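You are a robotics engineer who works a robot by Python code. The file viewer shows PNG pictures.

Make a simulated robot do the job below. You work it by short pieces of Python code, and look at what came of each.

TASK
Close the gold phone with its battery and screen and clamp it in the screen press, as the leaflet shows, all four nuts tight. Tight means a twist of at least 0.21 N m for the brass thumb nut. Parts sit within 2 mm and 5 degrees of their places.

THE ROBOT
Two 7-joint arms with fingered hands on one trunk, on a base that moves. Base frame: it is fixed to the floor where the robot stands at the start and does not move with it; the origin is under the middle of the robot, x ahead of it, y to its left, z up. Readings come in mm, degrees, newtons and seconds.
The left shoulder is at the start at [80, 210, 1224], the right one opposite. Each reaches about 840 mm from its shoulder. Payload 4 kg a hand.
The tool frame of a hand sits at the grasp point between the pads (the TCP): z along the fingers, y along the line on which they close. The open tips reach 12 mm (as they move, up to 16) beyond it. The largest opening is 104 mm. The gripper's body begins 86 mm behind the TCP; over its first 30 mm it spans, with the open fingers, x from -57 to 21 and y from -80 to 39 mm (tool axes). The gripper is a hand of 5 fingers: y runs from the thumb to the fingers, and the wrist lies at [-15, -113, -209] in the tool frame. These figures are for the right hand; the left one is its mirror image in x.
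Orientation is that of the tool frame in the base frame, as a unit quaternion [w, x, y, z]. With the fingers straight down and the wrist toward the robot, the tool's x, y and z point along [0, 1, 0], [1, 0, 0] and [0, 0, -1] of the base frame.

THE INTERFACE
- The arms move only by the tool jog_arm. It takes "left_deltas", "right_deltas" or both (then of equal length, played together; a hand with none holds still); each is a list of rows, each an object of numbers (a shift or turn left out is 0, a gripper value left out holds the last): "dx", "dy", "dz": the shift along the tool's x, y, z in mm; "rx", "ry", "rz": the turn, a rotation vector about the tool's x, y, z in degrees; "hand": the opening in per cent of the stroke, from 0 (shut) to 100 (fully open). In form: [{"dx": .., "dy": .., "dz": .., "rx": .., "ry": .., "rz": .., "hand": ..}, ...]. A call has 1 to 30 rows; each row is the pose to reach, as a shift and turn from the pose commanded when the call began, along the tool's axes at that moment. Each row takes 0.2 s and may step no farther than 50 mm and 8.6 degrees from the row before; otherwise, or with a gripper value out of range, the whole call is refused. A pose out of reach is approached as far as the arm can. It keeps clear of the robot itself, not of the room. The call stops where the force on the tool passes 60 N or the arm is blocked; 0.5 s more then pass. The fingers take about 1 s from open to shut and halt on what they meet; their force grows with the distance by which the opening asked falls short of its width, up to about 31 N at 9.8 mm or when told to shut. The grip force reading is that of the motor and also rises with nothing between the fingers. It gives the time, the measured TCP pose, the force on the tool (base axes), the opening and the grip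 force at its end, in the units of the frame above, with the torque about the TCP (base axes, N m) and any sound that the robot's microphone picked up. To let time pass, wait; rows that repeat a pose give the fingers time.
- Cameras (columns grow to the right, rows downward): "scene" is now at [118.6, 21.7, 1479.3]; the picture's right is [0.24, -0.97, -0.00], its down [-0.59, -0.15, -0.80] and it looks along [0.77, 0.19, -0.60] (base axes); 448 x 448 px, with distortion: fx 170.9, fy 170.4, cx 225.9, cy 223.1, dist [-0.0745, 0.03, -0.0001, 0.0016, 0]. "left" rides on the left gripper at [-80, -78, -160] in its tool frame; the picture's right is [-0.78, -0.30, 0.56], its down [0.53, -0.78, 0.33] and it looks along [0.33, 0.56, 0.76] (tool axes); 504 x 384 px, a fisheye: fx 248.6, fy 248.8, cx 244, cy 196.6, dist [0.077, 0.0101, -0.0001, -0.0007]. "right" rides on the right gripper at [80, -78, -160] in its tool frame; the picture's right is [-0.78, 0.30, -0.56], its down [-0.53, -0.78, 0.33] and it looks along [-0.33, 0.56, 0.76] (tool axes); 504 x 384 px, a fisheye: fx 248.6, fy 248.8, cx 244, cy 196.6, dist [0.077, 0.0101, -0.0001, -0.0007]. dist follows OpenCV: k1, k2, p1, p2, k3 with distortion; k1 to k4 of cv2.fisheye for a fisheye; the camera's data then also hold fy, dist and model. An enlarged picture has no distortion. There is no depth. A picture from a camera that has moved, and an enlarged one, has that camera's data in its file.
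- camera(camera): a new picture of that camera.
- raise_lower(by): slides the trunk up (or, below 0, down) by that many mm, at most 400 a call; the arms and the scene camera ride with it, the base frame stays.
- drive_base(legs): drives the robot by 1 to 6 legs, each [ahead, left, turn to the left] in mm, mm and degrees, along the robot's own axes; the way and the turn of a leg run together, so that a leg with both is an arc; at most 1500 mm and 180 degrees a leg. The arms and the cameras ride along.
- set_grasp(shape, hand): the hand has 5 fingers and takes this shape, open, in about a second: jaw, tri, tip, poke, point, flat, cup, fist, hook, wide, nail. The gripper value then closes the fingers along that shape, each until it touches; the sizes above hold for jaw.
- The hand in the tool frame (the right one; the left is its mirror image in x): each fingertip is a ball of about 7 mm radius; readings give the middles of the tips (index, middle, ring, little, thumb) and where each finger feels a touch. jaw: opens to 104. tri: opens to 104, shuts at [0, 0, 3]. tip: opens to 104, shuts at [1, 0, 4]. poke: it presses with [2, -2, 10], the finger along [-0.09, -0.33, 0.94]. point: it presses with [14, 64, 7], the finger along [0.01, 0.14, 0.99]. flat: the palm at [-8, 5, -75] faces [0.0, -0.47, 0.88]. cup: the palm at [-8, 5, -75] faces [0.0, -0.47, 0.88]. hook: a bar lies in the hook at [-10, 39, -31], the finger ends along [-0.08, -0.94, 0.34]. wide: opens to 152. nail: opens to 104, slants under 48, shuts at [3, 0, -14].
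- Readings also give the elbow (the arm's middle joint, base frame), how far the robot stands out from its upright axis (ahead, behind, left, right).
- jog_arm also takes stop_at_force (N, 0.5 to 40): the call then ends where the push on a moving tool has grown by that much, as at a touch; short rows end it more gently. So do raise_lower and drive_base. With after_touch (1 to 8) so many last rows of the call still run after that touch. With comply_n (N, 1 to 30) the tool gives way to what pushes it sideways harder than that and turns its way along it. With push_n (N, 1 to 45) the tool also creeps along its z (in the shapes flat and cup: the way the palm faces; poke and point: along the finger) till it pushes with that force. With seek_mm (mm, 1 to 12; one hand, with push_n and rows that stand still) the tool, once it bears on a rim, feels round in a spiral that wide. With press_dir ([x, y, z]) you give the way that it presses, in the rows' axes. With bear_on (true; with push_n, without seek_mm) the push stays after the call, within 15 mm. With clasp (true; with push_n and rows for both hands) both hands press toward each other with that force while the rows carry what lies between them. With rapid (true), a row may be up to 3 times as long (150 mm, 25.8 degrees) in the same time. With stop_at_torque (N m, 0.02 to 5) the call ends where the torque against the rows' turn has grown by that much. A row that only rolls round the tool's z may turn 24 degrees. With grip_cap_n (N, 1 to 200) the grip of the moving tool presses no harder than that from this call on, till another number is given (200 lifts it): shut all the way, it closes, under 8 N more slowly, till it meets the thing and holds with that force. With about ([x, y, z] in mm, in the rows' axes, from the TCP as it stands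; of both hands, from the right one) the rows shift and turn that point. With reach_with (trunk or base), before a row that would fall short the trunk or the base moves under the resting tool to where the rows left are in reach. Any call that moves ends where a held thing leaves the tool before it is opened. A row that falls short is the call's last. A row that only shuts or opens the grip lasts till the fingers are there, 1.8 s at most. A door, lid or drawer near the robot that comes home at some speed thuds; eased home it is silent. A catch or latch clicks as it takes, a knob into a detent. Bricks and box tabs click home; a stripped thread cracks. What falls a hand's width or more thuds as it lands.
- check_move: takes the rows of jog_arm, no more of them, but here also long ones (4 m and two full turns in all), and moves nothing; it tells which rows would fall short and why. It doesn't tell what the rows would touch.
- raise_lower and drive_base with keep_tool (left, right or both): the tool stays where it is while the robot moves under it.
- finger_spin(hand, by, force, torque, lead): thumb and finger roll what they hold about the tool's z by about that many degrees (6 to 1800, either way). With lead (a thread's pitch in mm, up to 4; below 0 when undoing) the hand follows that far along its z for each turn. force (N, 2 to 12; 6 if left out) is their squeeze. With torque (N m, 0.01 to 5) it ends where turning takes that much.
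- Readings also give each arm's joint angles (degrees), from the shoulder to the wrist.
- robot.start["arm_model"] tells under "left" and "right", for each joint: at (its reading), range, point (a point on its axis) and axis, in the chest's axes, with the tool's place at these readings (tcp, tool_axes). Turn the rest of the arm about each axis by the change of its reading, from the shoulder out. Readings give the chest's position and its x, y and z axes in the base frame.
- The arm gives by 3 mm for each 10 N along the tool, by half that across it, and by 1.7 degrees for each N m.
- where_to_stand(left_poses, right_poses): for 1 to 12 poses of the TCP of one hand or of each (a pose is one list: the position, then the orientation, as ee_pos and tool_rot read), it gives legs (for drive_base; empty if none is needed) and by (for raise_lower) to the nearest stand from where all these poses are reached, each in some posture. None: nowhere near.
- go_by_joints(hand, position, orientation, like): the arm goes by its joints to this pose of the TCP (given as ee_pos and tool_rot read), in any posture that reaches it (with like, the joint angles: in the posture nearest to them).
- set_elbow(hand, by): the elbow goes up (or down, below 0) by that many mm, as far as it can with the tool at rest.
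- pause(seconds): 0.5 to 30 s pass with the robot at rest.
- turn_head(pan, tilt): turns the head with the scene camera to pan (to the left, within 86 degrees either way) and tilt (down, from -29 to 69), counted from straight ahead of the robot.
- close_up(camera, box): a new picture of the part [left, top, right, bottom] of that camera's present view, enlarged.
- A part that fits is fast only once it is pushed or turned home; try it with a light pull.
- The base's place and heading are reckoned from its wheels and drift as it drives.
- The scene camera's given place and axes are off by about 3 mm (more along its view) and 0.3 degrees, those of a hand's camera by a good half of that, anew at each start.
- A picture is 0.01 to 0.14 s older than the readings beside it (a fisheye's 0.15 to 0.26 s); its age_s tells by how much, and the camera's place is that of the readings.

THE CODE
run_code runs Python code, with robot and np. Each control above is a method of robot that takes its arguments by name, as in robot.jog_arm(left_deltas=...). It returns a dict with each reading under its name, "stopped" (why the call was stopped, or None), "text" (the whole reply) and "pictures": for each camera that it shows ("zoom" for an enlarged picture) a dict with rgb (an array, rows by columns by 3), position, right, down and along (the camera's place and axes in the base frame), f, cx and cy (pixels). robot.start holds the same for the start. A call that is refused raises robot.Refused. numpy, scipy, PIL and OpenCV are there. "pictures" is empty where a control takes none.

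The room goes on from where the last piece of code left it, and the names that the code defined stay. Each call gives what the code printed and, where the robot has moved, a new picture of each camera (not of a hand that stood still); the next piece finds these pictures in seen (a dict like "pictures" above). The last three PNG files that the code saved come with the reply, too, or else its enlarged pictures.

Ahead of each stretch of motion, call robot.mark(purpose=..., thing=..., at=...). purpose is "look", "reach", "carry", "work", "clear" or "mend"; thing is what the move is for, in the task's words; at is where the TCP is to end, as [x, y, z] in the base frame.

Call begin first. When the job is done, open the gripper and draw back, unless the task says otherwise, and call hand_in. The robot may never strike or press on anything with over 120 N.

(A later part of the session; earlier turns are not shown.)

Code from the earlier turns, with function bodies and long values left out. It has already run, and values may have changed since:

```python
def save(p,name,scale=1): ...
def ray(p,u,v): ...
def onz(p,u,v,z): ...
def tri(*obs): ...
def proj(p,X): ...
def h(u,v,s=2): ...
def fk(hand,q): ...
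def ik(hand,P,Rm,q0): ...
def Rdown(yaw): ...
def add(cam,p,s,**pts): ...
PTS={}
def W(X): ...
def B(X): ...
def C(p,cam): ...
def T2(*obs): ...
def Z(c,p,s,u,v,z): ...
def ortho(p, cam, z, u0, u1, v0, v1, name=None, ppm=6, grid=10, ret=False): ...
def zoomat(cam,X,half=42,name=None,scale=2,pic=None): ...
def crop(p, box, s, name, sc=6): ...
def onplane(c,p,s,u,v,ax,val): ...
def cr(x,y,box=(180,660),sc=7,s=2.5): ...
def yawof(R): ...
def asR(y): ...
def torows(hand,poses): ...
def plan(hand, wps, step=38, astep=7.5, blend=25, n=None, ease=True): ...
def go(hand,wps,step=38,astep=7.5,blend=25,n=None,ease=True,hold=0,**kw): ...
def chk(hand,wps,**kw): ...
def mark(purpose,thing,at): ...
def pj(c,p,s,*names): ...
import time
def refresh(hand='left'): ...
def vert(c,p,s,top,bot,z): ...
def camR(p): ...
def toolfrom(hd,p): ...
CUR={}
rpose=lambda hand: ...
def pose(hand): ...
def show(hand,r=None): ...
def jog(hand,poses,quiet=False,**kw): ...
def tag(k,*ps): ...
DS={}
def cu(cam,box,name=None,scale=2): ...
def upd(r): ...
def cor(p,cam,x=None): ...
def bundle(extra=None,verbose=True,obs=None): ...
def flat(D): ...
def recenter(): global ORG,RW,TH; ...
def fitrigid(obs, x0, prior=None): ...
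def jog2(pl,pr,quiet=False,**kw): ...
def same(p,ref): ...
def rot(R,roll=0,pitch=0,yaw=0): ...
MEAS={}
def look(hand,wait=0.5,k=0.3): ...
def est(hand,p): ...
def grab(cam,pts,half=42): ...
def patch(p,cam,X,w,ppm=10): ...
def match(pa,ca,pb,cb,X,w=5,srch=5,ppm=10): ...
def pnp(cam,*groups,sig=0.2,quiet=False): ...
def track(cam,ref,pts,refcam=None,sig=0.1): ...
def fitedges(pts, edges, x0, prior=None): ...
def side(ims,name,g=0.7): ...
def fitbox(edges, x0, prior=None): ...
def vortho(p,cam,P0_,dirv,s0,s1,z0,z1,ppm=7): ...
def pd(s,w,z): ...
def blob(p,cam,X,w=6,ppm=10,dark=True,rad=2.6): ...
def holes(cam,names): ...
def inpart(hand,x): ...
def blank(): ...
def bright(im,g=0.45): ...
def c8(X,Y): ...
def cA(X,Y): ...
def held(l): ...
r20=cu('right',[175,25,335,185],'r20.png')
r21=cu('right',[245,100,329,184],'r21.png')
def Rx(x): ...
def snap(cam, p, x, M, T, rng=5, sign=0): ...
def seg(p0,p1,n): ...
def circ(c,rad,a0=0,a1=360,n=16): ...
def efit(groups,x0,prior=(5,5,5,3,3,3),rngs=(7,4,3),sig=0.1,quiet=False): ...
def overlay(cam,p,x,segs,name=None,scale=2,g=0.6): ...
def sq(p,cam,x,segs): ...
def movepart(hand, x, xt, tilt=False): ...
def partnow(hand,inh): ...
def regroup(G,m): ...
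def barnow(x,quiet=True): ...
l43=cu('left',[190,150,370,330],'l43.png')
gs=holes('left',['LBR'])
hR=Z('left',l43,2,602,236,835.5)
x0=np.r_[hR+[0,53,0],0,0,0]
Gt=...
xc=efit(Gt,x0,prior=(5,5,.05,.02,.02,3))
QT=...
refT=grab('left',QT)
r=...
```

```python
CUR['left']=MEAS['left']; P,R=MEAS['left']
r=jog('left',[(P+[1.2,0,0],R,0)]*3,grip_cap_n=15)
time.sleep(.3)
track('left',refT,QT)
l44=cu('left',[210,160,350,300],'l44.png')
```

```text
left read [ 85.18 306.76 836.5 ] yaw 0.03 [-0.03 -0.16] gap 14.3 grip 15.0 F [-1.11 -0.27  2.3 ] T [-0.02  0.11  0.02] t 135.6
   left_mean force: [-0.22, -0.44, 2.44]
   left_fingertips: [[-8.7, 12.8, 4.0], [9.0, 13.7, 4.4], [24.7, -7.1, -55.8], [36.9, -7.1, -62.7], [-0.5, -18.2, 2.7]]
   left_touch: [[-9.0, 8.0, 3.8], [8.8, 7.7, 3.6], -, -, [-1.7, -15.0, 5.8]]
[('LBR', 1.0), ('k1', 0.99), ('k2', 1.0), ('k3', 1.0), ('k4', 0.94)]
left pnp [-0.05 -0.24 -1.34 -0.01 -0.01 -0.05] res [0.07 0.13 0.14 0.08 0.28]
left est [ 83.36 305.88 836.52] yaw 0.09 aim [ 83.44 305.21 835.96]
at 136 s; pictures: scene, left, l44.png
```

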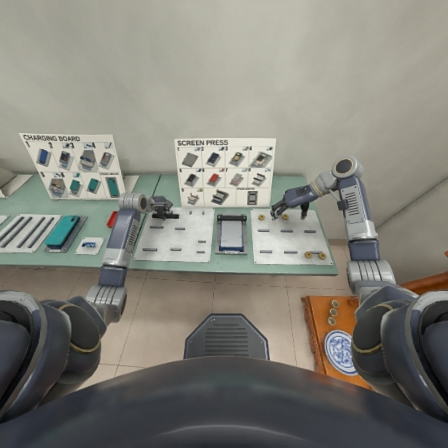

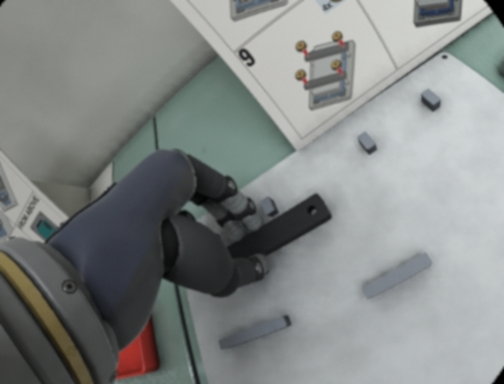

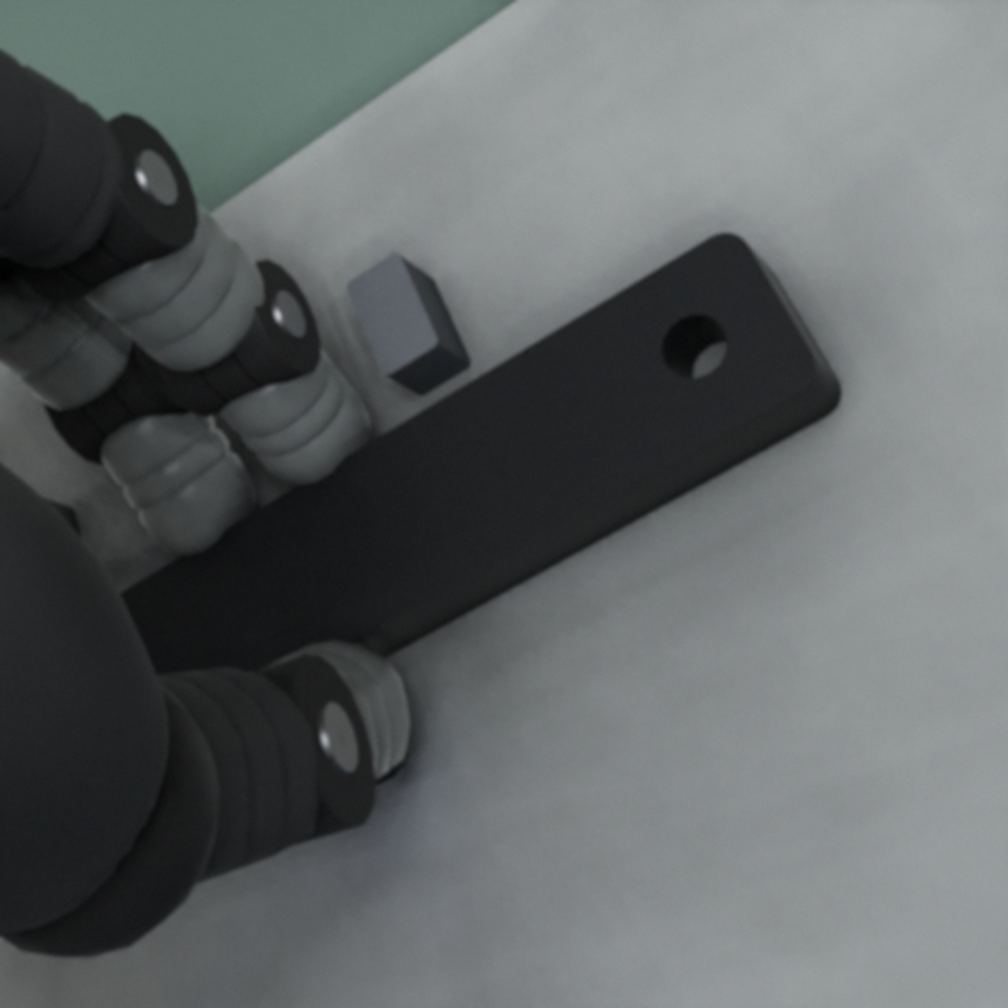

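```python
P,R=MEAS['left']
hR=Z('left',l44,2,695,346,835.5); print(hR,'hole in tool',R.T@(hR-P))
CUR['left']=(P-[0,0,0.5],R)
mark('carry','second black bar',[-46,1.5,876])
r=go('left',[(P+[-2,0,24],Rdown(0),None),([20,215,904],Rdown(0),None),([-44,60,906],Rdown(0),None),([-46,1.5,903],Rdown(0),None),([-46,1.5,895],Rdown(0),None)],step=36,blend=25,hold=1)
p=look('left')
l45=cu('left',[190,130,390,330],'l45.png')
r25=cu('right',[175,25,335,185],'r25.png')
```

```text
[ 81.39 251.66 835.5 ] hole in tool [-54.21  -2.05   1.24]
left read [-46.95   0.18 892.4 ] yaw -0.38 [-0.06  0.1 ] gap 14.0 grip 15.4 F [ 0.78 -0.46  2.3 ] T [-0.01  0.02  0.  ] t 138.4
   left_fingertips: [[-8.2, 13.0, 4.0], [9.0, 13.7, 4.4], [24.8, -4.1, -65.7], [36.6, -5.5, -70.5], [0.5, -16.9, 3.0]]
   left_touch: [[-7.9, 7.2, 3.3], [8.9, 8.0, 4.5], -, -, [-0.2, -11.6, 2.4]]
left cam [-48.06  -0.43 889.82] yaw -0.34 [-0.16  0.1 ] minus aim [-2.06 -1.93 -5.18]
at 138 s; pictures: scene, left, l45.png, r25.png
```

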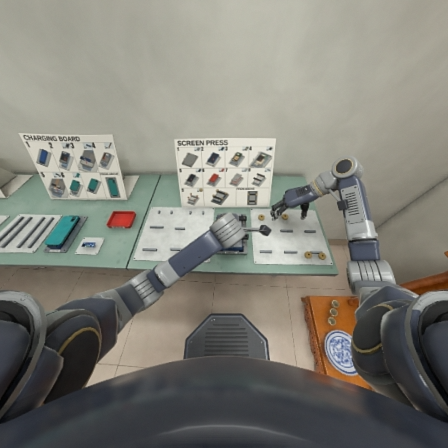

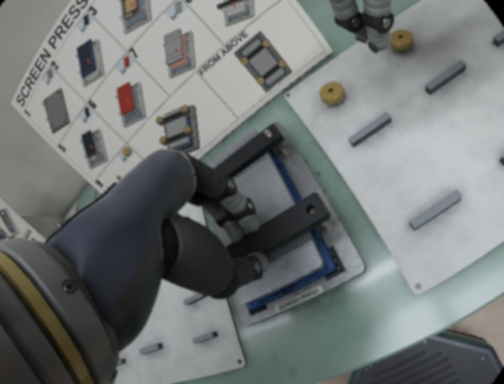

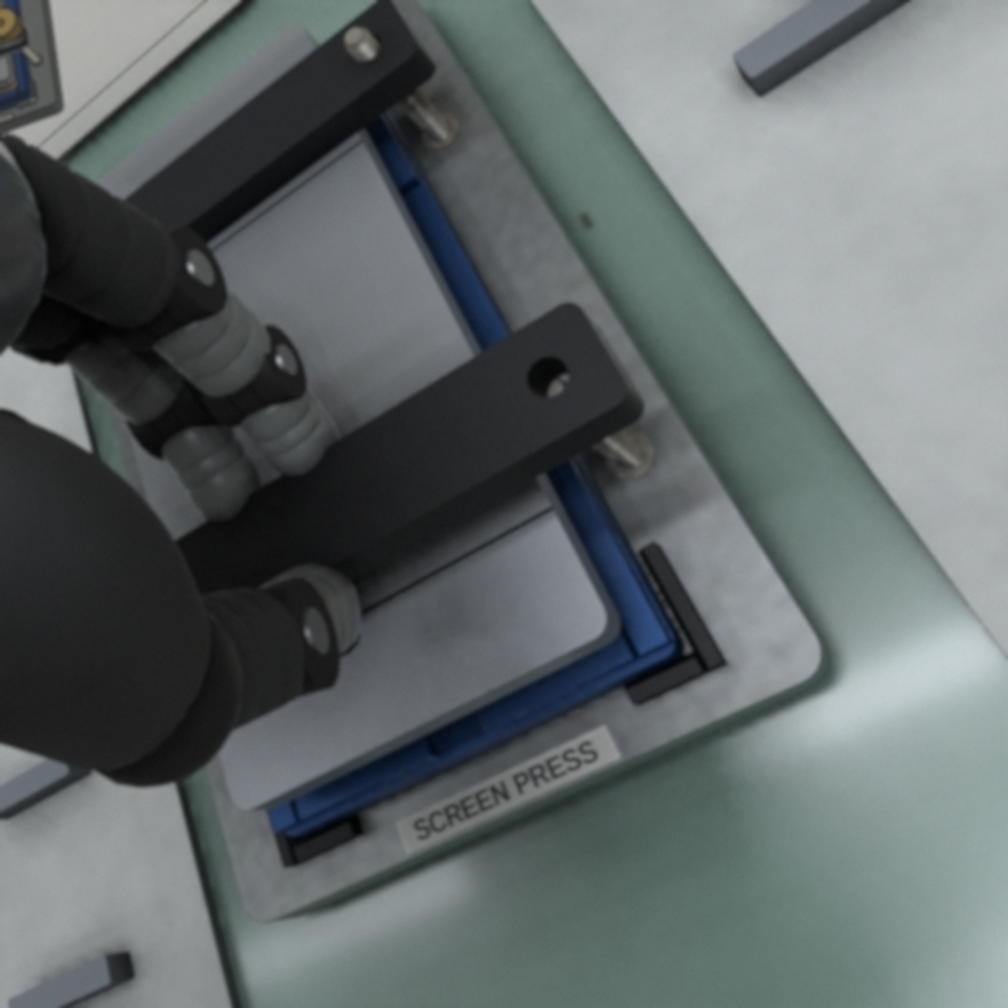

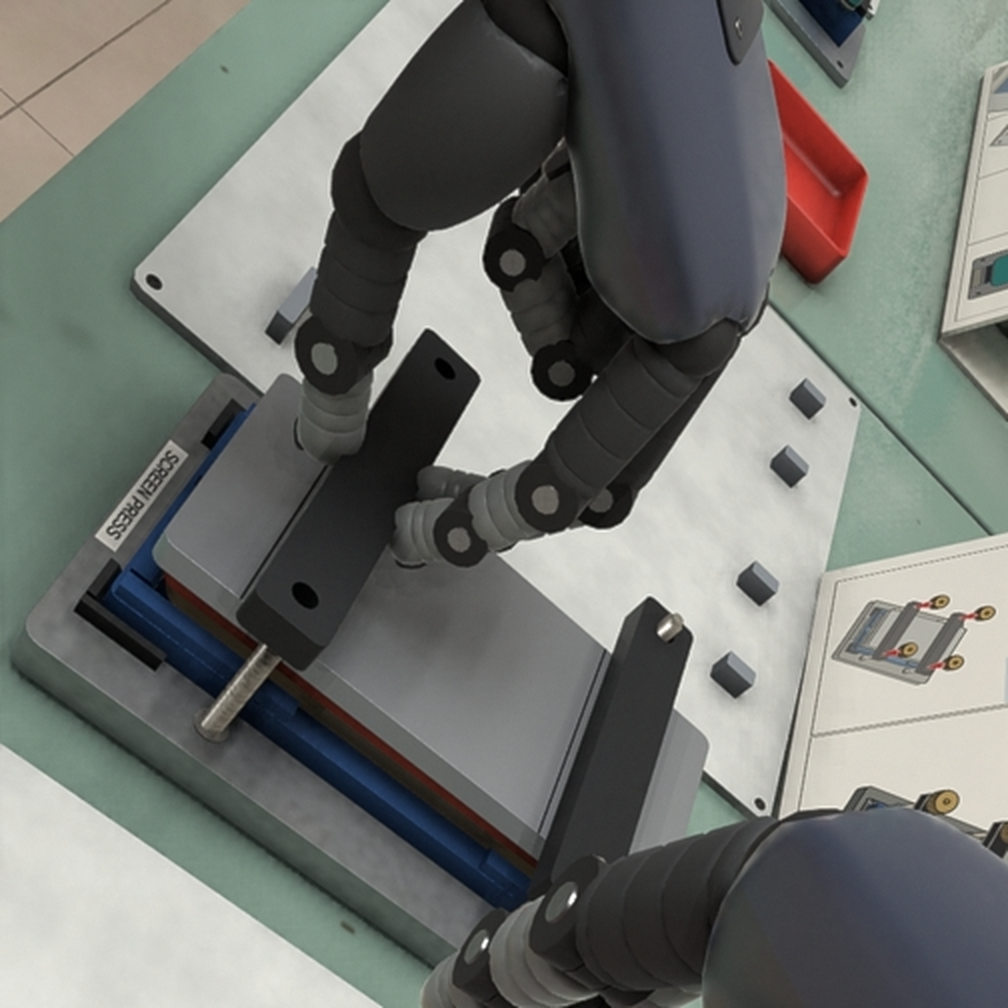

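```python
gs=holes('left',['RBL','RFL','LFR'])
l46=cu('left',[270,175,354,259]); l47=cu('left',[215,200,299,284])
pnp('left',(l45,2,{'tBR':(354,37),'bBR':(436,127),'sp1':(586,220),'bFR':(631,454),'gFR':(725,663),'lab1':(608,724),'lab2':(622,757),'lab3':(397,820),'lab4':(407,853)}),*gs)
est('left',l45)
r26=cu('right',[195,65,279,149])
DS[('right',r26['shot'])]=DS[('right',r21['shot'])]; print(r25['position']-r20['position'])
hR,e_=T2(('left',l45,2,549,376),('right',r25,2,305,595)); print(hR,e_)
hL=Z('right',r25,2,444,369,hR[2]); print(hL)
x0=np.r_[(hR+hL)/2,0,0,np.degrees(np.arctan2(hR[0]-hL[0],106))]
GB=[('left',l46,circ([0,-53,0],3.35)),('left',l46,seg([9.9,-36,0],[9.9,-25,0],6)),('left',l46,seg([-9.9,-36,-10],[-9.9,-22,-10],8)),('left',l46,seg([-9.9,-56,0],[-9.9,-22,0],12)),('left',l46,seg([-6,-63,0],[6,-63,0],6)),
 ('left',l47,seg([9.9,-30,0],[9.9,-20,0],6)),('left',l47,seg([9.9,16,0],[9.9,19,0],4)),('left',l47,seg([-9.9,-30,-10],[-9.9,-14,-10],6)),
 ('right',r26,seg([9.9,22,0],[9.9,57,0],12)),('right',r26,seg([9.9,-57,0],[9.9,-24,0],12)),('right',r26,seg([-9.9,-56,-10],[-9.9,-12,-10],12)),('right',r26,seg([-6,63,0],[6,63,0],6)),
 ('right',r26,circ([0,-53,0],3.35)),('right',r26,circ([0,53,0],3.35))]
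xd=efit(GB,x0,rngs=(5,3,3))
overlay('left',l46,xd,[g[2] for g in GB if g[1] is l46]+[circ((W(PTS['tFR'])-xd[:3])@Rx(xd),2.05)],'o1.png'); overlay('right',r26,xd,[g[2] for g in GB if g[1] is r26],'o2.png')
for s_ in (-53,53): print('bottom hole',xd[:3]+Rx(xd)@[0,s_,-10])
```

```text
RBL 98 RFL 37 LFR 71 left pnp [ 0.1  -0.38 -1.1  -0.01 -0.01 -0.02] res [0.57 2.03 0.22 0.42 0.17 0.33 0.32 0.89 0.1  0.25 0.49 0.03]
left est [-48.44  -1.04 890.73] yaw -0.31 aim [-46.    1.5 895. ]
[-0.4  0.   0.2]
[-50.43 -55.14 891.35] [0.09, 0.09]
[-49.37  50.12 891.35]
  grp mean 0.11 sd 0.04 str 7.4
  grp mean 0.21 sd 0.00 str 14.5
  grp mean -0.34 sd 0.03 str 1.9
  grp mean -0.07 sd 0.02 str 4.0
  grp mean -0.03 sd 0.04 str 7.4
  grp mean 0.22 sd 0.00 str 16.4
  grp mean 0.22 sd 0.00 str 18.8
  grp mean -0.32 sd 0.04 str 2.2
  grp mean 0.02 sd 0.01 str 64.3
  grp mean 0.16 sd 0.03 str 8.5
  grp mean -0.16 sd 0.25 str 18.1
  grp mean 0.04 sd 0.10 str 61.9
  grp mean 0.02 sd 0.05 str 15.6
  grp mean -0.03 sd 0.04 str 12.0
fit [-49.79  -1.91 891.06  -0.14   2.26  -0.66] sd [0.02 0.04 0.04 0.03 0.31 0.02]
bottom hole [-50.79 -54.92 881.19]
bottom hole [-49.58  51.07 880.94]
at 138 s; pictures: o1.png, o2.png
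```

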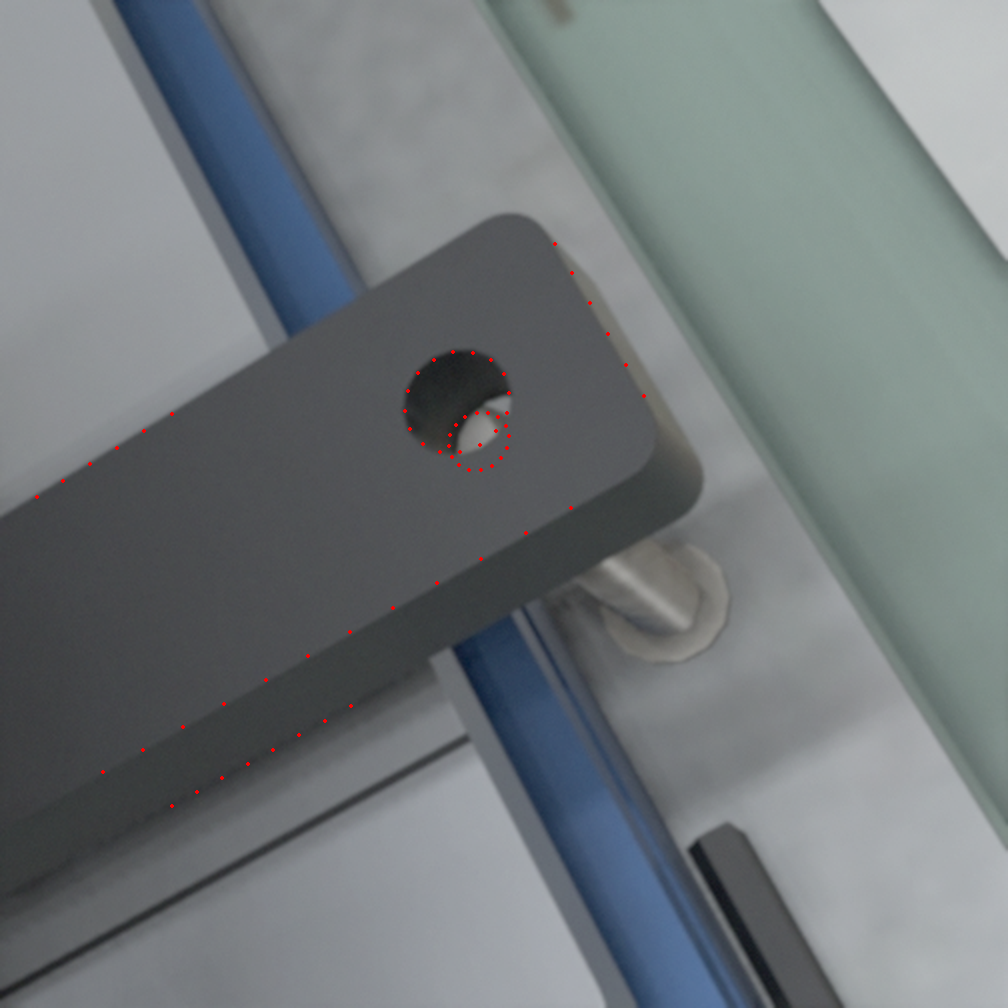

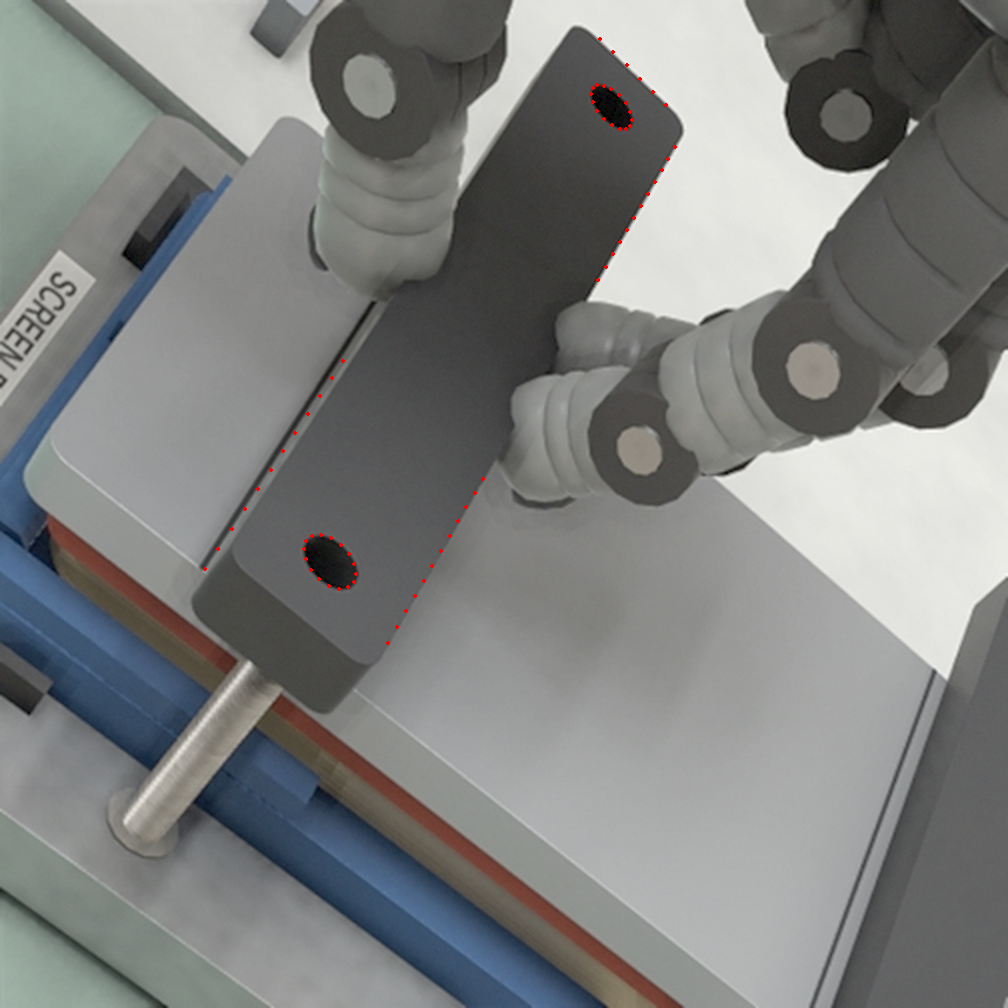

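```python
GB=[('left',l46,circ([0,-53,0],3.35)),('left',l46,seg([9.9,-57,0],[9.9,-25,0],12)),('left',l46,seg([-9.9,-58,-10],[-9.9,-54,-10],4)),('left',l46,seg([-9.9,-56,0],[-9.9,-22,0],12)),('left',l46,seg([-6,-63,0],[6,-63,0],6)),
 ('left',l47,seg([9.9,-30,0],[9.9,-20,0],6)),('left',l47,seg([9.9,16,0],[9.9,19,0],4)),
 ('right',r26,seg([9.9,22,0],[9.9,57,0],12)),('right',r26,seg([9.9,-57,0],[9.9,-24,0],12)),('right',r26,seg([-9.9,36,-10],[-9.9,56,-10],8)),('right',r26,seg([-6,63,0],[6,63,0],6)),('right',r26,seg([-6,-63,-10],[-3,-63,-10],3)),('right',r26,seg([3,-63,-10],[7,-63,-10],3)),
 ('right',r26,circ([0,-53,0],3.35)),('right',r26,circ([0,53,0],3.35))]
xd[4]=0
xd=efit(GB,xd,rngs=(4,3,2.5))
for s_ in (-53,53): print('bottom hole',xd[:3]+Rx(xd)@[0,s_,-10])
overlay('right',r26,xd,[g[2] for g in GB if g[1] is r26],'o2.png')
```

```text
grp mean 0.08 sd 0.03 str 7.5
  grp mean -0.00 sd 0.03 str 11.8
  grp mean 0.01 sd 0.01 str 9.7
  grp mean 0.02 sd 0.03 str 4.0
  grp mean -0.03 sd 0.04 str 7.4
  grp mean 0.01 sd 0.01 str 16.3
  grp mean 0.05 sd 0.00 str 18.9
  grp mean -0.02 sd 0.01 str 64.3
  grp mean 0.02 sd 0.02 str 8.6
  grp mean -0.00 sd 0.03 str 41.1
  grp mean 0.04 sd 0.03 str 61.9
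  grp mean 0.49 sd 0.00 str 17.0
  grp mean 0.29 sd 0.28 str 15.2
  grp mean 0.01 sd 0.05 str 15.6
  grp mean -0.03 sd 0.03 str 12.0
fit [-49.75  -1.89 891.01  -0.11   0.16  -0.58] sd [0.02 0.04 0.04 0.03 0.18 0.02]
bottom hole [-50.31 -54.91 881.11]
bottom hole [-49.25  51.09 880.91]
at 138 s; pictures: o2.png
```

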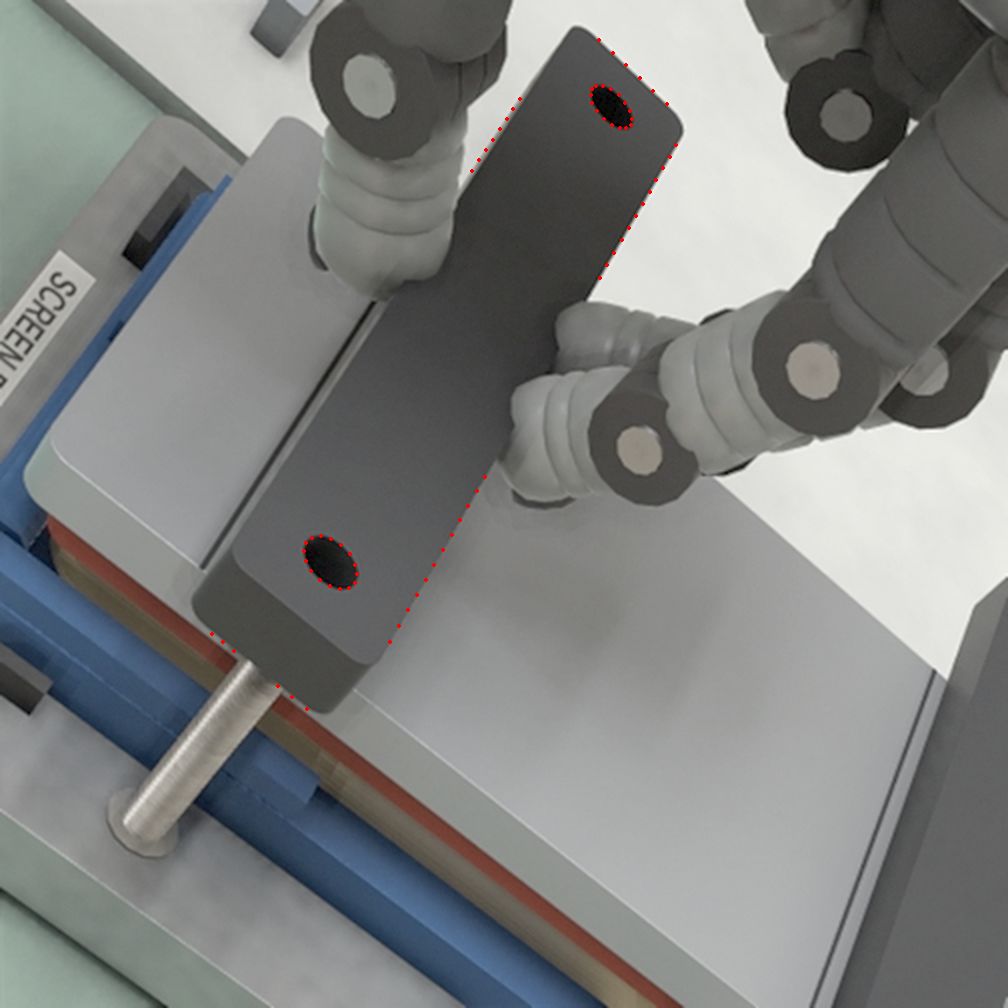

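```python
def bar2now(x,quiet=True):
    a1=cu('left',[270,175,354,259]); a2=cu('left',[215,200,299,284]); a3=cu('right',[195,65,279,149])
    DS[('right',a3['shot'])]=DS[('right',r21['shot'])]
    x=efit(regroup(GB[:11]+GB[13:],{id(l46):a1,id(l47):a2,id(r26):a3}),x,rngs=(5,3,2.5),quiet=quiet); print('bar',x)
    for s_ in (-53,53): print('bottom hole',x[:3]+Rx(x)@[0,s_,-10])
    return x
QL={n:W(PTS[n]) for n in ('RBL','LFR','n1','sp1','tBR','gFR','lab2','lab4','RFL')}
refL=grab('left',QL)
inh=(MEAS['left'][1].T@(xd[:3]-MEAS['left'][0]),MEAS['left'][1].T@Rx(xd))
CUR['left']=MEAS['left']
Pt,Rt=movepart('left',xd,np.array([-48.25,-0.15,890.8,0,0,0]))
r=go('left',[(Pt,Rt,None)],n=2,ease=False,hold=1)
time.sleep(.4)
track('left',refL,QL)
xd2=partnow('left',inh); print('pred',xd2)
xd2=bar2now(xd2,False)
blank()
```

```text
left read [-45.07   2.4  891.  ] yaw 0.13 [-0.06  0.1 ] gap 13.9 grip 15.0 F [-0.71 -0.12 -0.5 ] T [-0.03  0.01  0.03] t 139.6
   left_fingertips: [[-7.6, 12.9, 3.6], [9.0, 13.7, 4.4], [24.8, -4.1, -65.7], [36.6, -5.5, -70.5], [0.5, -16.9, 3.0]]
   left_touch: [[-8.1, 8.1, 4.4], [8.9, 8.0, 4.1], -, -, [0.1, -11.9, 3.0]]
[('RBL', 1.0), ('LFR', 1.0), ('n1', 1.0), ('sp1', 1.0), ('tBR', 1.0), ('gFR', 1.0), ('lab2', 0.99), ('lab4', 0.99), ('RFL', 1.0)]
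left pnp [ 1.17  1.37 -1.1  -0.01  0.06 -0.02] res [0.02 0.04 0.03 0.07 0.02 0.05 0.06 0.07 0.05]
left est [-46.53   2.41 890.8 ] yaw 0.08 aim [-46.94   0.71 890.53]
pred [-47.84   1.55 891.08  -0.19   0.12  -0.19]
  grp mean 0.09 sd 0.05 str 7.9
  grp mean 0.02 sd 0.02 str 14.3
  grp mean -0.07 sd 0.02 str 7.9
  grp mean -0.07 sd 0.01 str 4.9
  grp mean 0.02 sd 0.03 str 9.5
  grp mean 0.02 sd 0.00 str 16.2
  grp mean 0.02 sd 0.00 str 18.3
  grp mean 0.03 sd 0.00 str 62.9
  grp mean 0.09 sd 0.01 str 9.5
  grp mean -0.03 sd 0.23 str 32.4
  grp mean 0.04 sd 0.03 str 60.2
  grp mean 0.01 sd 0.03 str 15.7
  grp mean -0.02 sd 0.03 str 12.0
fit [-47.41   1.67 890.15   0.31   0.21  -0.27] sd [0.02 0.04 0.04 0.03 0.23 0.02]
bar [-47.41   1.67 890.15   0.31   0.21  -0.27]
bottom hole [-47.7  -51.27 879.85]
bottom hole [-47.19  54.72 880.44]
at 140 s; pictures: scene, left, z.png
```

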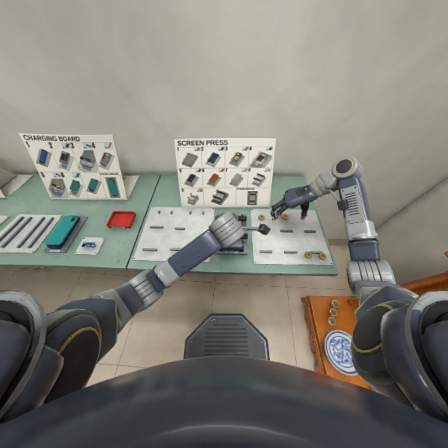

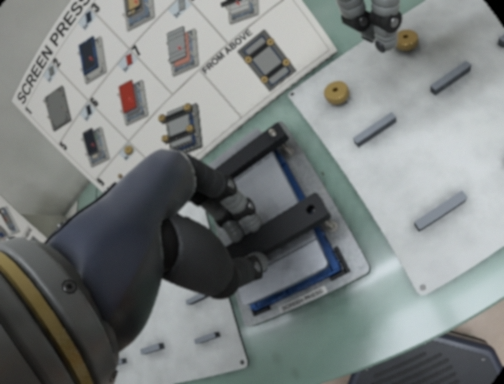

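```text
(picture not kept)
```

```python
CUR['left']=MEAS['left']; P,R=MEAS['left']
R2=rot(R,yaw=0.15)
ps=[(P+[-0.25,-1.05,-dz],R2,None) for dz in (0.1,1,2.2,3.5,5.5,8,11,13,14.3,15.2)]
r=jog('left',held(ps),stop_at_force=3.5)
time.sleep(.4)
track('left',refL,QL)
print('pred',partnow('left',inh))
r27=cu('right',[195,65,279,149],'r27.png')
```

```text
left read [-44.12   4.5  891.5 ] yaw 0.70 [-0.03  0.25] gap 13.9 grip 15.6 F [-0.74 -0.43 -0.3 ] T [0.   0.01 0.02] t 141.2
   left_fingertips: [[-7.6, 12.9, 3.6], [9.0, 13.7, 4.4], [24.8, -4.1, -65.7], [36.6, -5.5, -70.5], [0.5, -16.9, 3.0]]
   left_touch: [[-7.7, 8.3, 3.8], [9.4, 8.5, 4.0], -, -, [-0.2, -11.6, 3.2]]
   stopped in row 6 (left hand): the force on the tool changed by as much as was asked; the commanded pose now lies on the row's line, as far along as the tool got
[('RBL', 1.0), ('LFR', 1.0), ('n1', 1.0), ('sp1', 1.0), ('tBR', 1.0), ('gFR', 1.0), ('lab2', 0.96), ('lab4', 0.98), ('RFL', 1.0)]
left pnp [ 0.43 -0.09 -0.52  0.18  0.07  0.  ] res [0.1  0.15 0.04 0.13 0.11 0.07 0.11 0.08 0.02]
left est [-45.31   3.12 890.68] yaw 0.57 aim [-44.12   4.5  891.5 ]
pred [-46.62   2.25 890.95  -0.07   0.15   0.3 ]
at 141 s; pictures: scene, r27.png
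```

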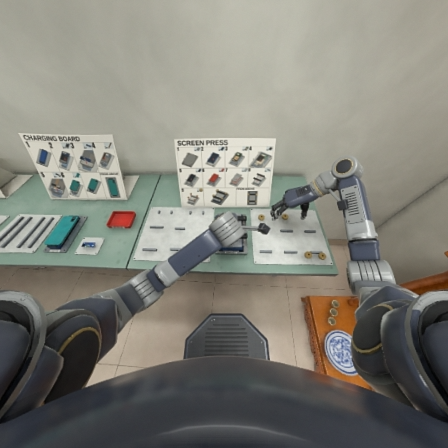

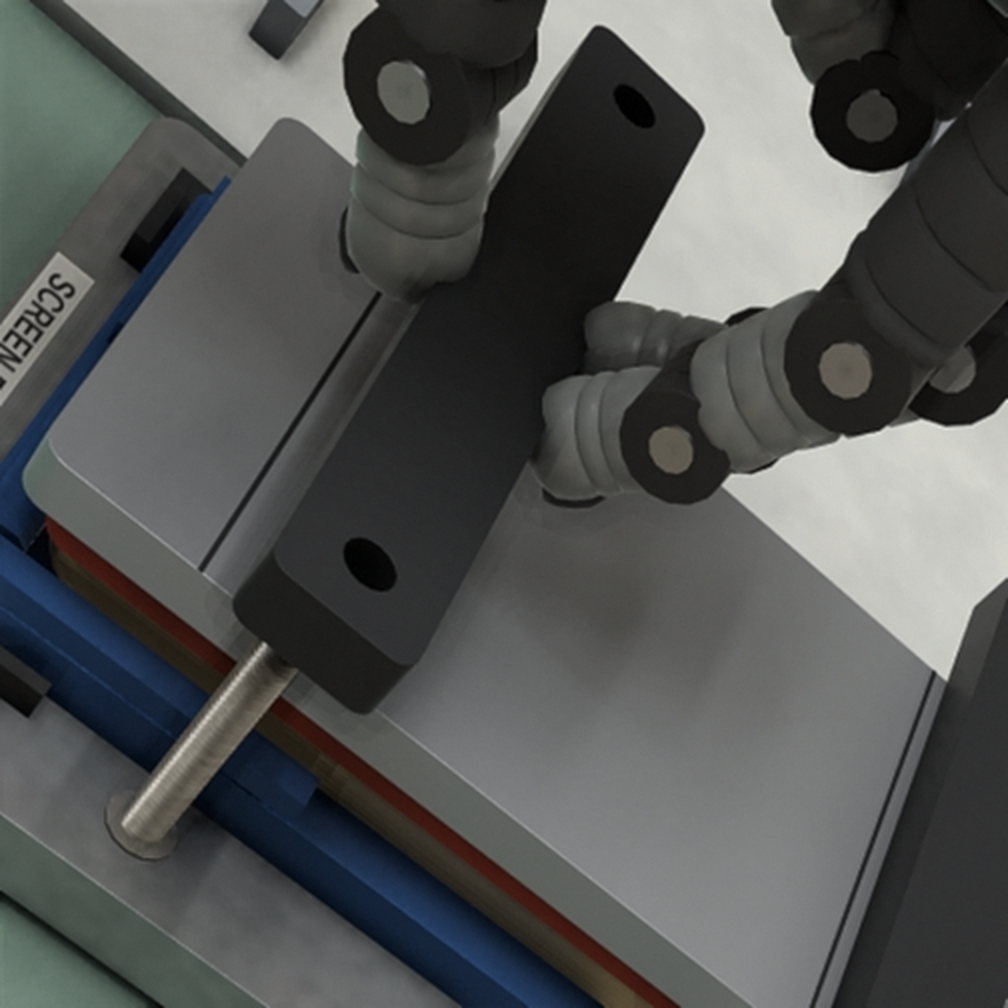

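```python
xd3=bar2now(partnow('left',inh))
CUR['left']=MEAS['left']; P,R=MEAS['left']
Pt,Rt=movepart('left',xd3,np.array([-48.1,0.05,xd3[2]-0.8,0,0,0]))
print(Pt-P)
ps=plan('left',[(Pt,Rt,None)],n=3,ease=False); ps+=[ps[-1]]*5
r=jog('left',ps,push_n=3)
print(r['text'][:600])
time.sleep(.4)
track('left',refL,QL)
print('pred',partnow('left',inh))
r27=cu('right',[195,65,279,149],'r27.png')
```

```text
bar [-46.37   2.37 890.52  -0.     0.71   0.09]
bottom hole [-46.41 -50.63 880.52]
bottom hole [-46.57  55.37 880.52]
[-1.73 -2.32 -0.8 ]
left read [-46.07   1.65 885.9 ] yaw 0.70 [-0.03  0.25] gap 13.9 grip 15.1 F [ 0.53  0.2  -0.2 ] T [0.03 0.04 0.02] t 143.2
   left_mean force: [0.94, 0.32, 0.23]
   left_fingertips: [[-7.7, 13.5, 4.5], [9.0, 13.7, 4.4], [24.8, -4.1, -65.7], [36.6, -5.5, -70.5], [0.5, -16.9, 3.0]]
   left_touch: [[-7.6, 7.6, 3.9], [9.5, 8.3, 3.9], -, -, [-0.1, -12.1, 3.0]]
time_s: 143.2
left_ee_pos: [768.2, 169.6, 885.9]
left_tool_rot: [-0.002, 0.538, 0.843, 0.001]
left_force: [0.4, 0.4, -0.2]
left_mean force: [0.94, 0.32, 0.23]
left_wrist_torque: [0.01, 0.05, 0.02]
left_finger_gap: 13.9
left_grasp_force: 15.1
left_shape: tri
left_fingertips: [[-7.7, 13.5, 4.5], [9.0, 13.7, 4.4], [24.8, -4.1, -65.7], [36.6, -5.5, -70.5], [0.5, -16.9, 3.0]]
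left_touch: [[-7.6, 7.6, 3.9], [9.5, 8.3, 3.9], -, -, [-0.1, -12.1, 3.0]]
left_joint angles: [3.4, 29.0, -57.6, 100.5, -5.4, -94.1, 53.1]
left_elbow: [447.5, 298.4, 955.8]
right_ee_pos: [907.4, -3.2, 935.3]
right_tool_rot: [-0
[('RBL', 1.0), ('LFR', 1.0), ('n1', 1.0), ('sp1', 1.0), ('tBR', 1.0), ('gFR', 1.0), ('lab2', 1.0), ('lab4', 0.99), ('RFL', 1.0)]
left pnp [ 1.25  1.4  -1.9   0.21  0.15  0.09] res [0.1  0.11 0.09 0.12 0.04 0.06 0.05 0.04 0.11]
left est [-47.82   1.17 886.96] yaw 0.58 aim [-46.07   1.65 885.9 ]
pred [-49.12   0.3  887.24  -0.07   0.16   0.32]
at 143 s; pictures: scene, left, r27.png
```

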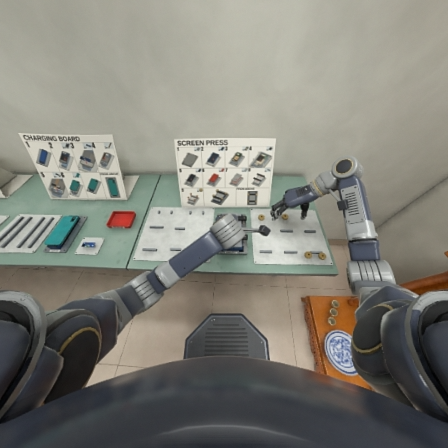

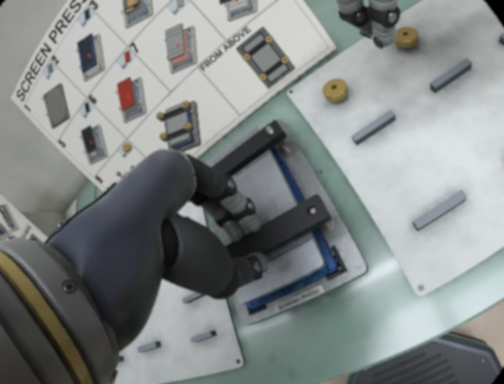

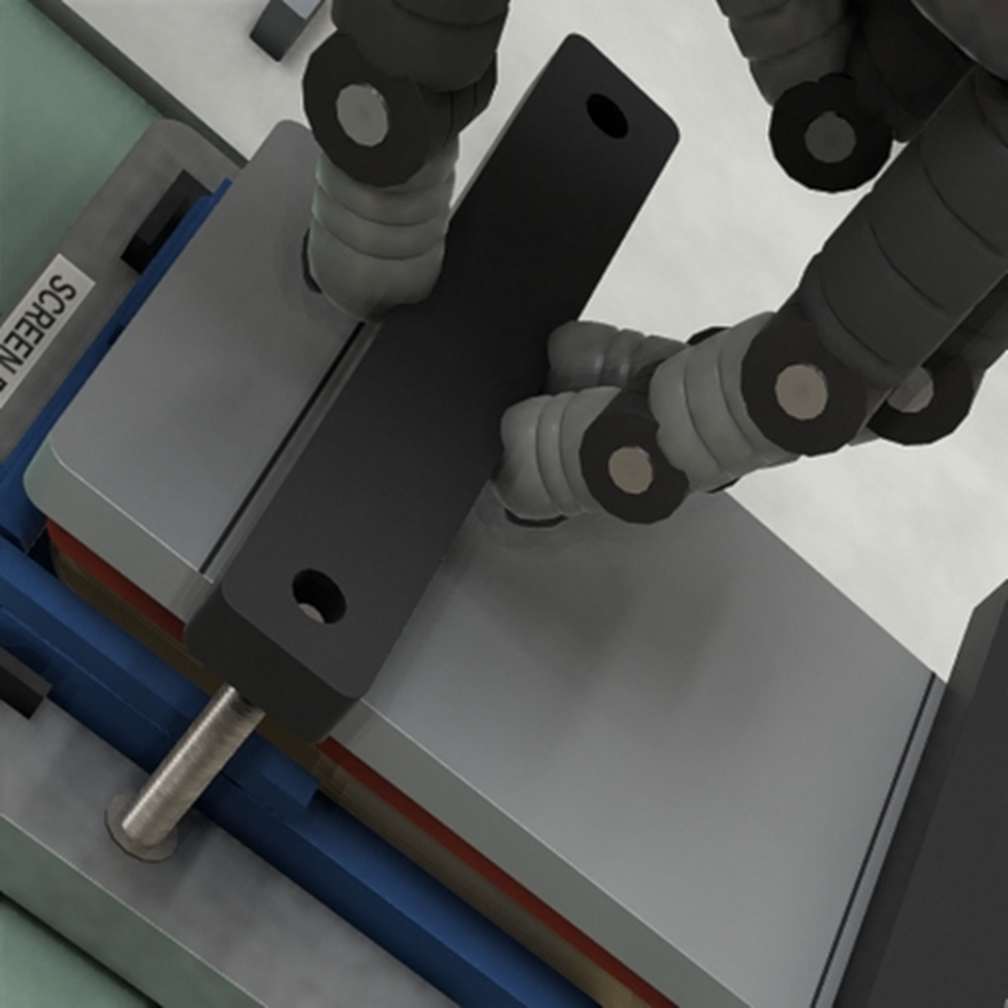

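```python
DS[('right',r27['shot'])]=DS[('right',r21['shot'])]
for z in (884,885,886,887,888,889,890): print(z,Z('right',r27,2,320,596,z),Z('right',r27,2,607,116,z))
l48=cu('left',[270,175,354,259],'l48.png')
```

```text
884 [-48.4  -52.61 884.  ] [-48.06  59.85 884.  ]
885 [-48.5  -53.74 885.  ] [-48.17  58.18 885.  ]
886 [-48.6  -54.88 886.  ] [-48.27  56.51 886.  ]
887 [-48.71 -56.01 887.  ] [-48.37  54.84 887.  ]
888 [-48.81 -57.14 888.  ] [-48.48  53.17 888.  ]
889 [-48.91 -58.27 889.  ] [-48.58  51.51 889.  ]
890 [-49.01 -59.41 890.  ] [-48.69  49.84 890.  ]
at 143 s; pictures: l48.png
```

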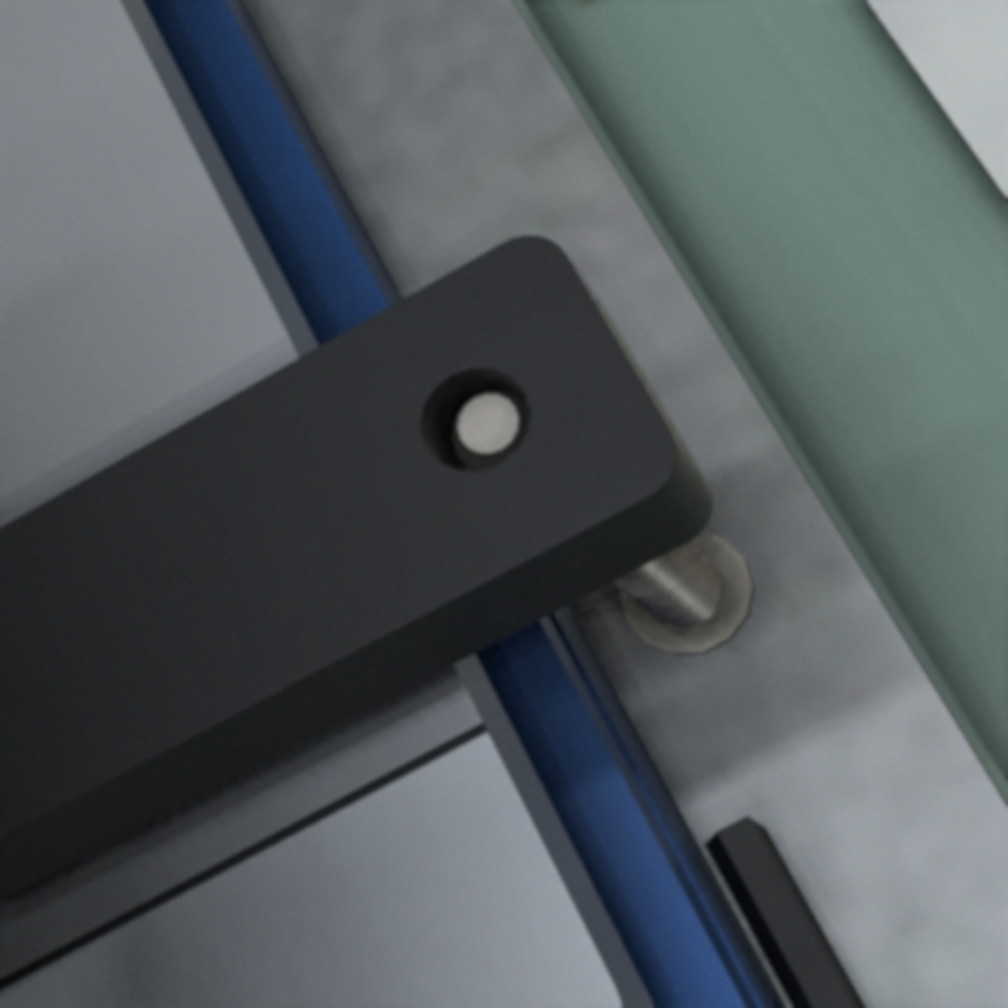

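```python
CUR['left']=MEAS['left']; P,R=MEAS['left']
ps=[(P+[0.4,0,-dz],R,None) for dz in (1,2.5,4.5,7,9,10.3,11.3)]
r=jog('left',held(ps),stop_at_force=5)
time.sleep(.4)
track('left',refL,QL)
r28=cu('right',[195,65,279,149],'r28.png')
DS[('right',r28['shot'])]=DS[('right',r21['shot'])]
```

```text
left read [-45.58   2.97 875.7 ] yaw 0.70 [-0.03  0.25] gap 13.9 grip 15.0 F [ 0.21 -0.75 -0.6 ] T [0.   0.   0.02] t 145.1
   left_fingertips: [[-7.7, 13.5, 4.5], [9.0, 13.7, 4.4], [24.8, -4.1, -65.7], [36.6, -5.5, -70.5], [0.5, -16.9, 3.0]]
   left_touch: [[-8.1, 7.7, 4.1], [8.7, 7.6, 4.0], -, -, [0.4, -11.8, 2.5]]
[('RBL', 1.0), ('LFR', 1.0), ('n1', 1.0), ('sp1', 1.0), ('tBR', 0.97), ('gFR', 1.0), ('lab2', 0.98), ('lab4', 0.99), ('RFL', 1.0)]
left pnp [ 0.35  1.11 -1.56  0.12  0.09  0.02] res [0.05 0.15 0.04 0.12 0.16 0.07 0.1  0.02 0.08]
left est [-47.28   1.33 875.45] yaw 0.59 aim [-47.42   1.17 875.66]
at 145 s; pictures: scene, left, r28.png
```

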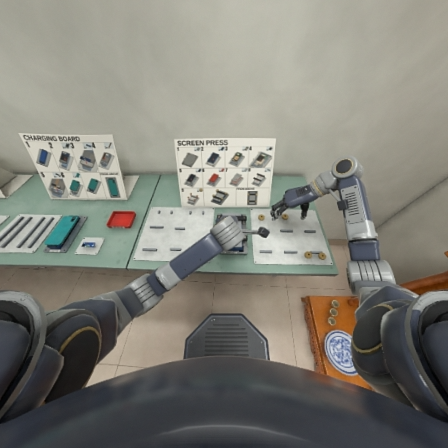

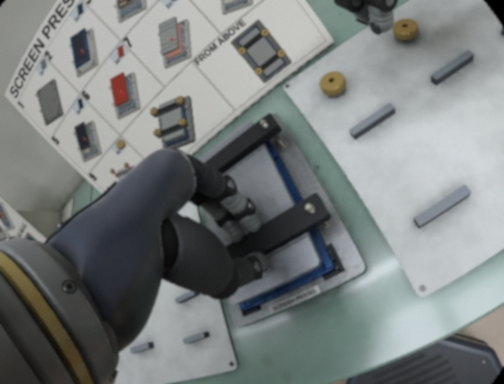

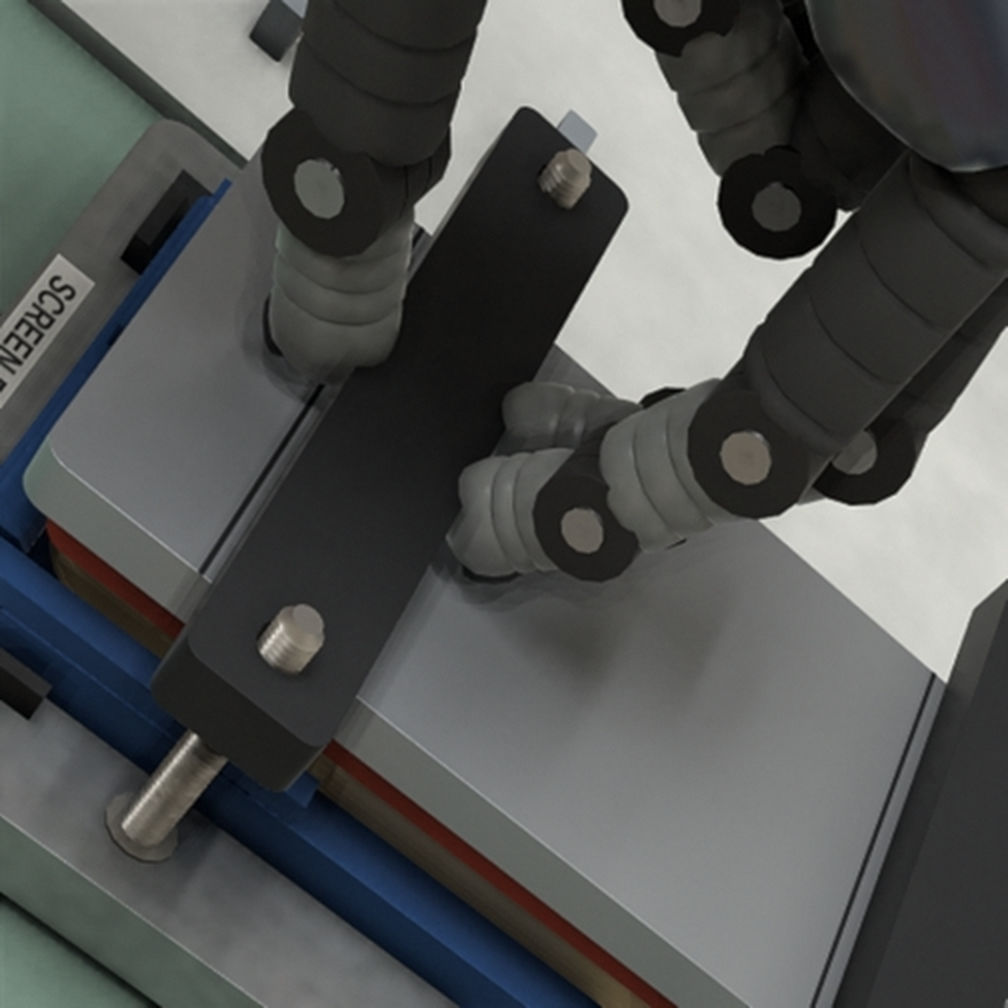

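```python
CUR['left']=MEAS['left']; P,R=MEAS['left']
mark('clear','second black bar',[-25,190,925])
r=jog('left',[(P+[0,0,0.3],R,22),(P+[0,0,1],R,30)],quiet=True)
r=go('left',[(P+[0,0,30],R,38),([-38,80,922],Rdown(-15),45),([-25,190,925],Rdown(-42),50)],step=36,blend=22,hold=1)
p=look('left')
l49=cu('left',[260,150,460,350],'l49.png')
r29=cu('right',[175,25,335,185],'r29.png')
```

```text
left read [-24.59 189.89 925.6 ] yaw -42.03 [ 0.14 -0.09] gap 51.0 grip 0.0 F [-0.63  0.06 -0.5 ] T [-0.01 -0.02 -0.02] t 149.5
   left_fingertips: [[-8.7, 33.1, 4.2], [8.8, 33.1, 4.0], [24.6, -6.2, -56.3], [36.4, -7.4, -62.0], [0.1, -33.5, 3.1]]
left cam [-24.88 191.1  924.85] yaw -41.91 [ 0.13 -0.07] minus aim [ 0.12  1.1  -0.15]
at 150 s; pictures: scene, left, l49.png, r29.png
```

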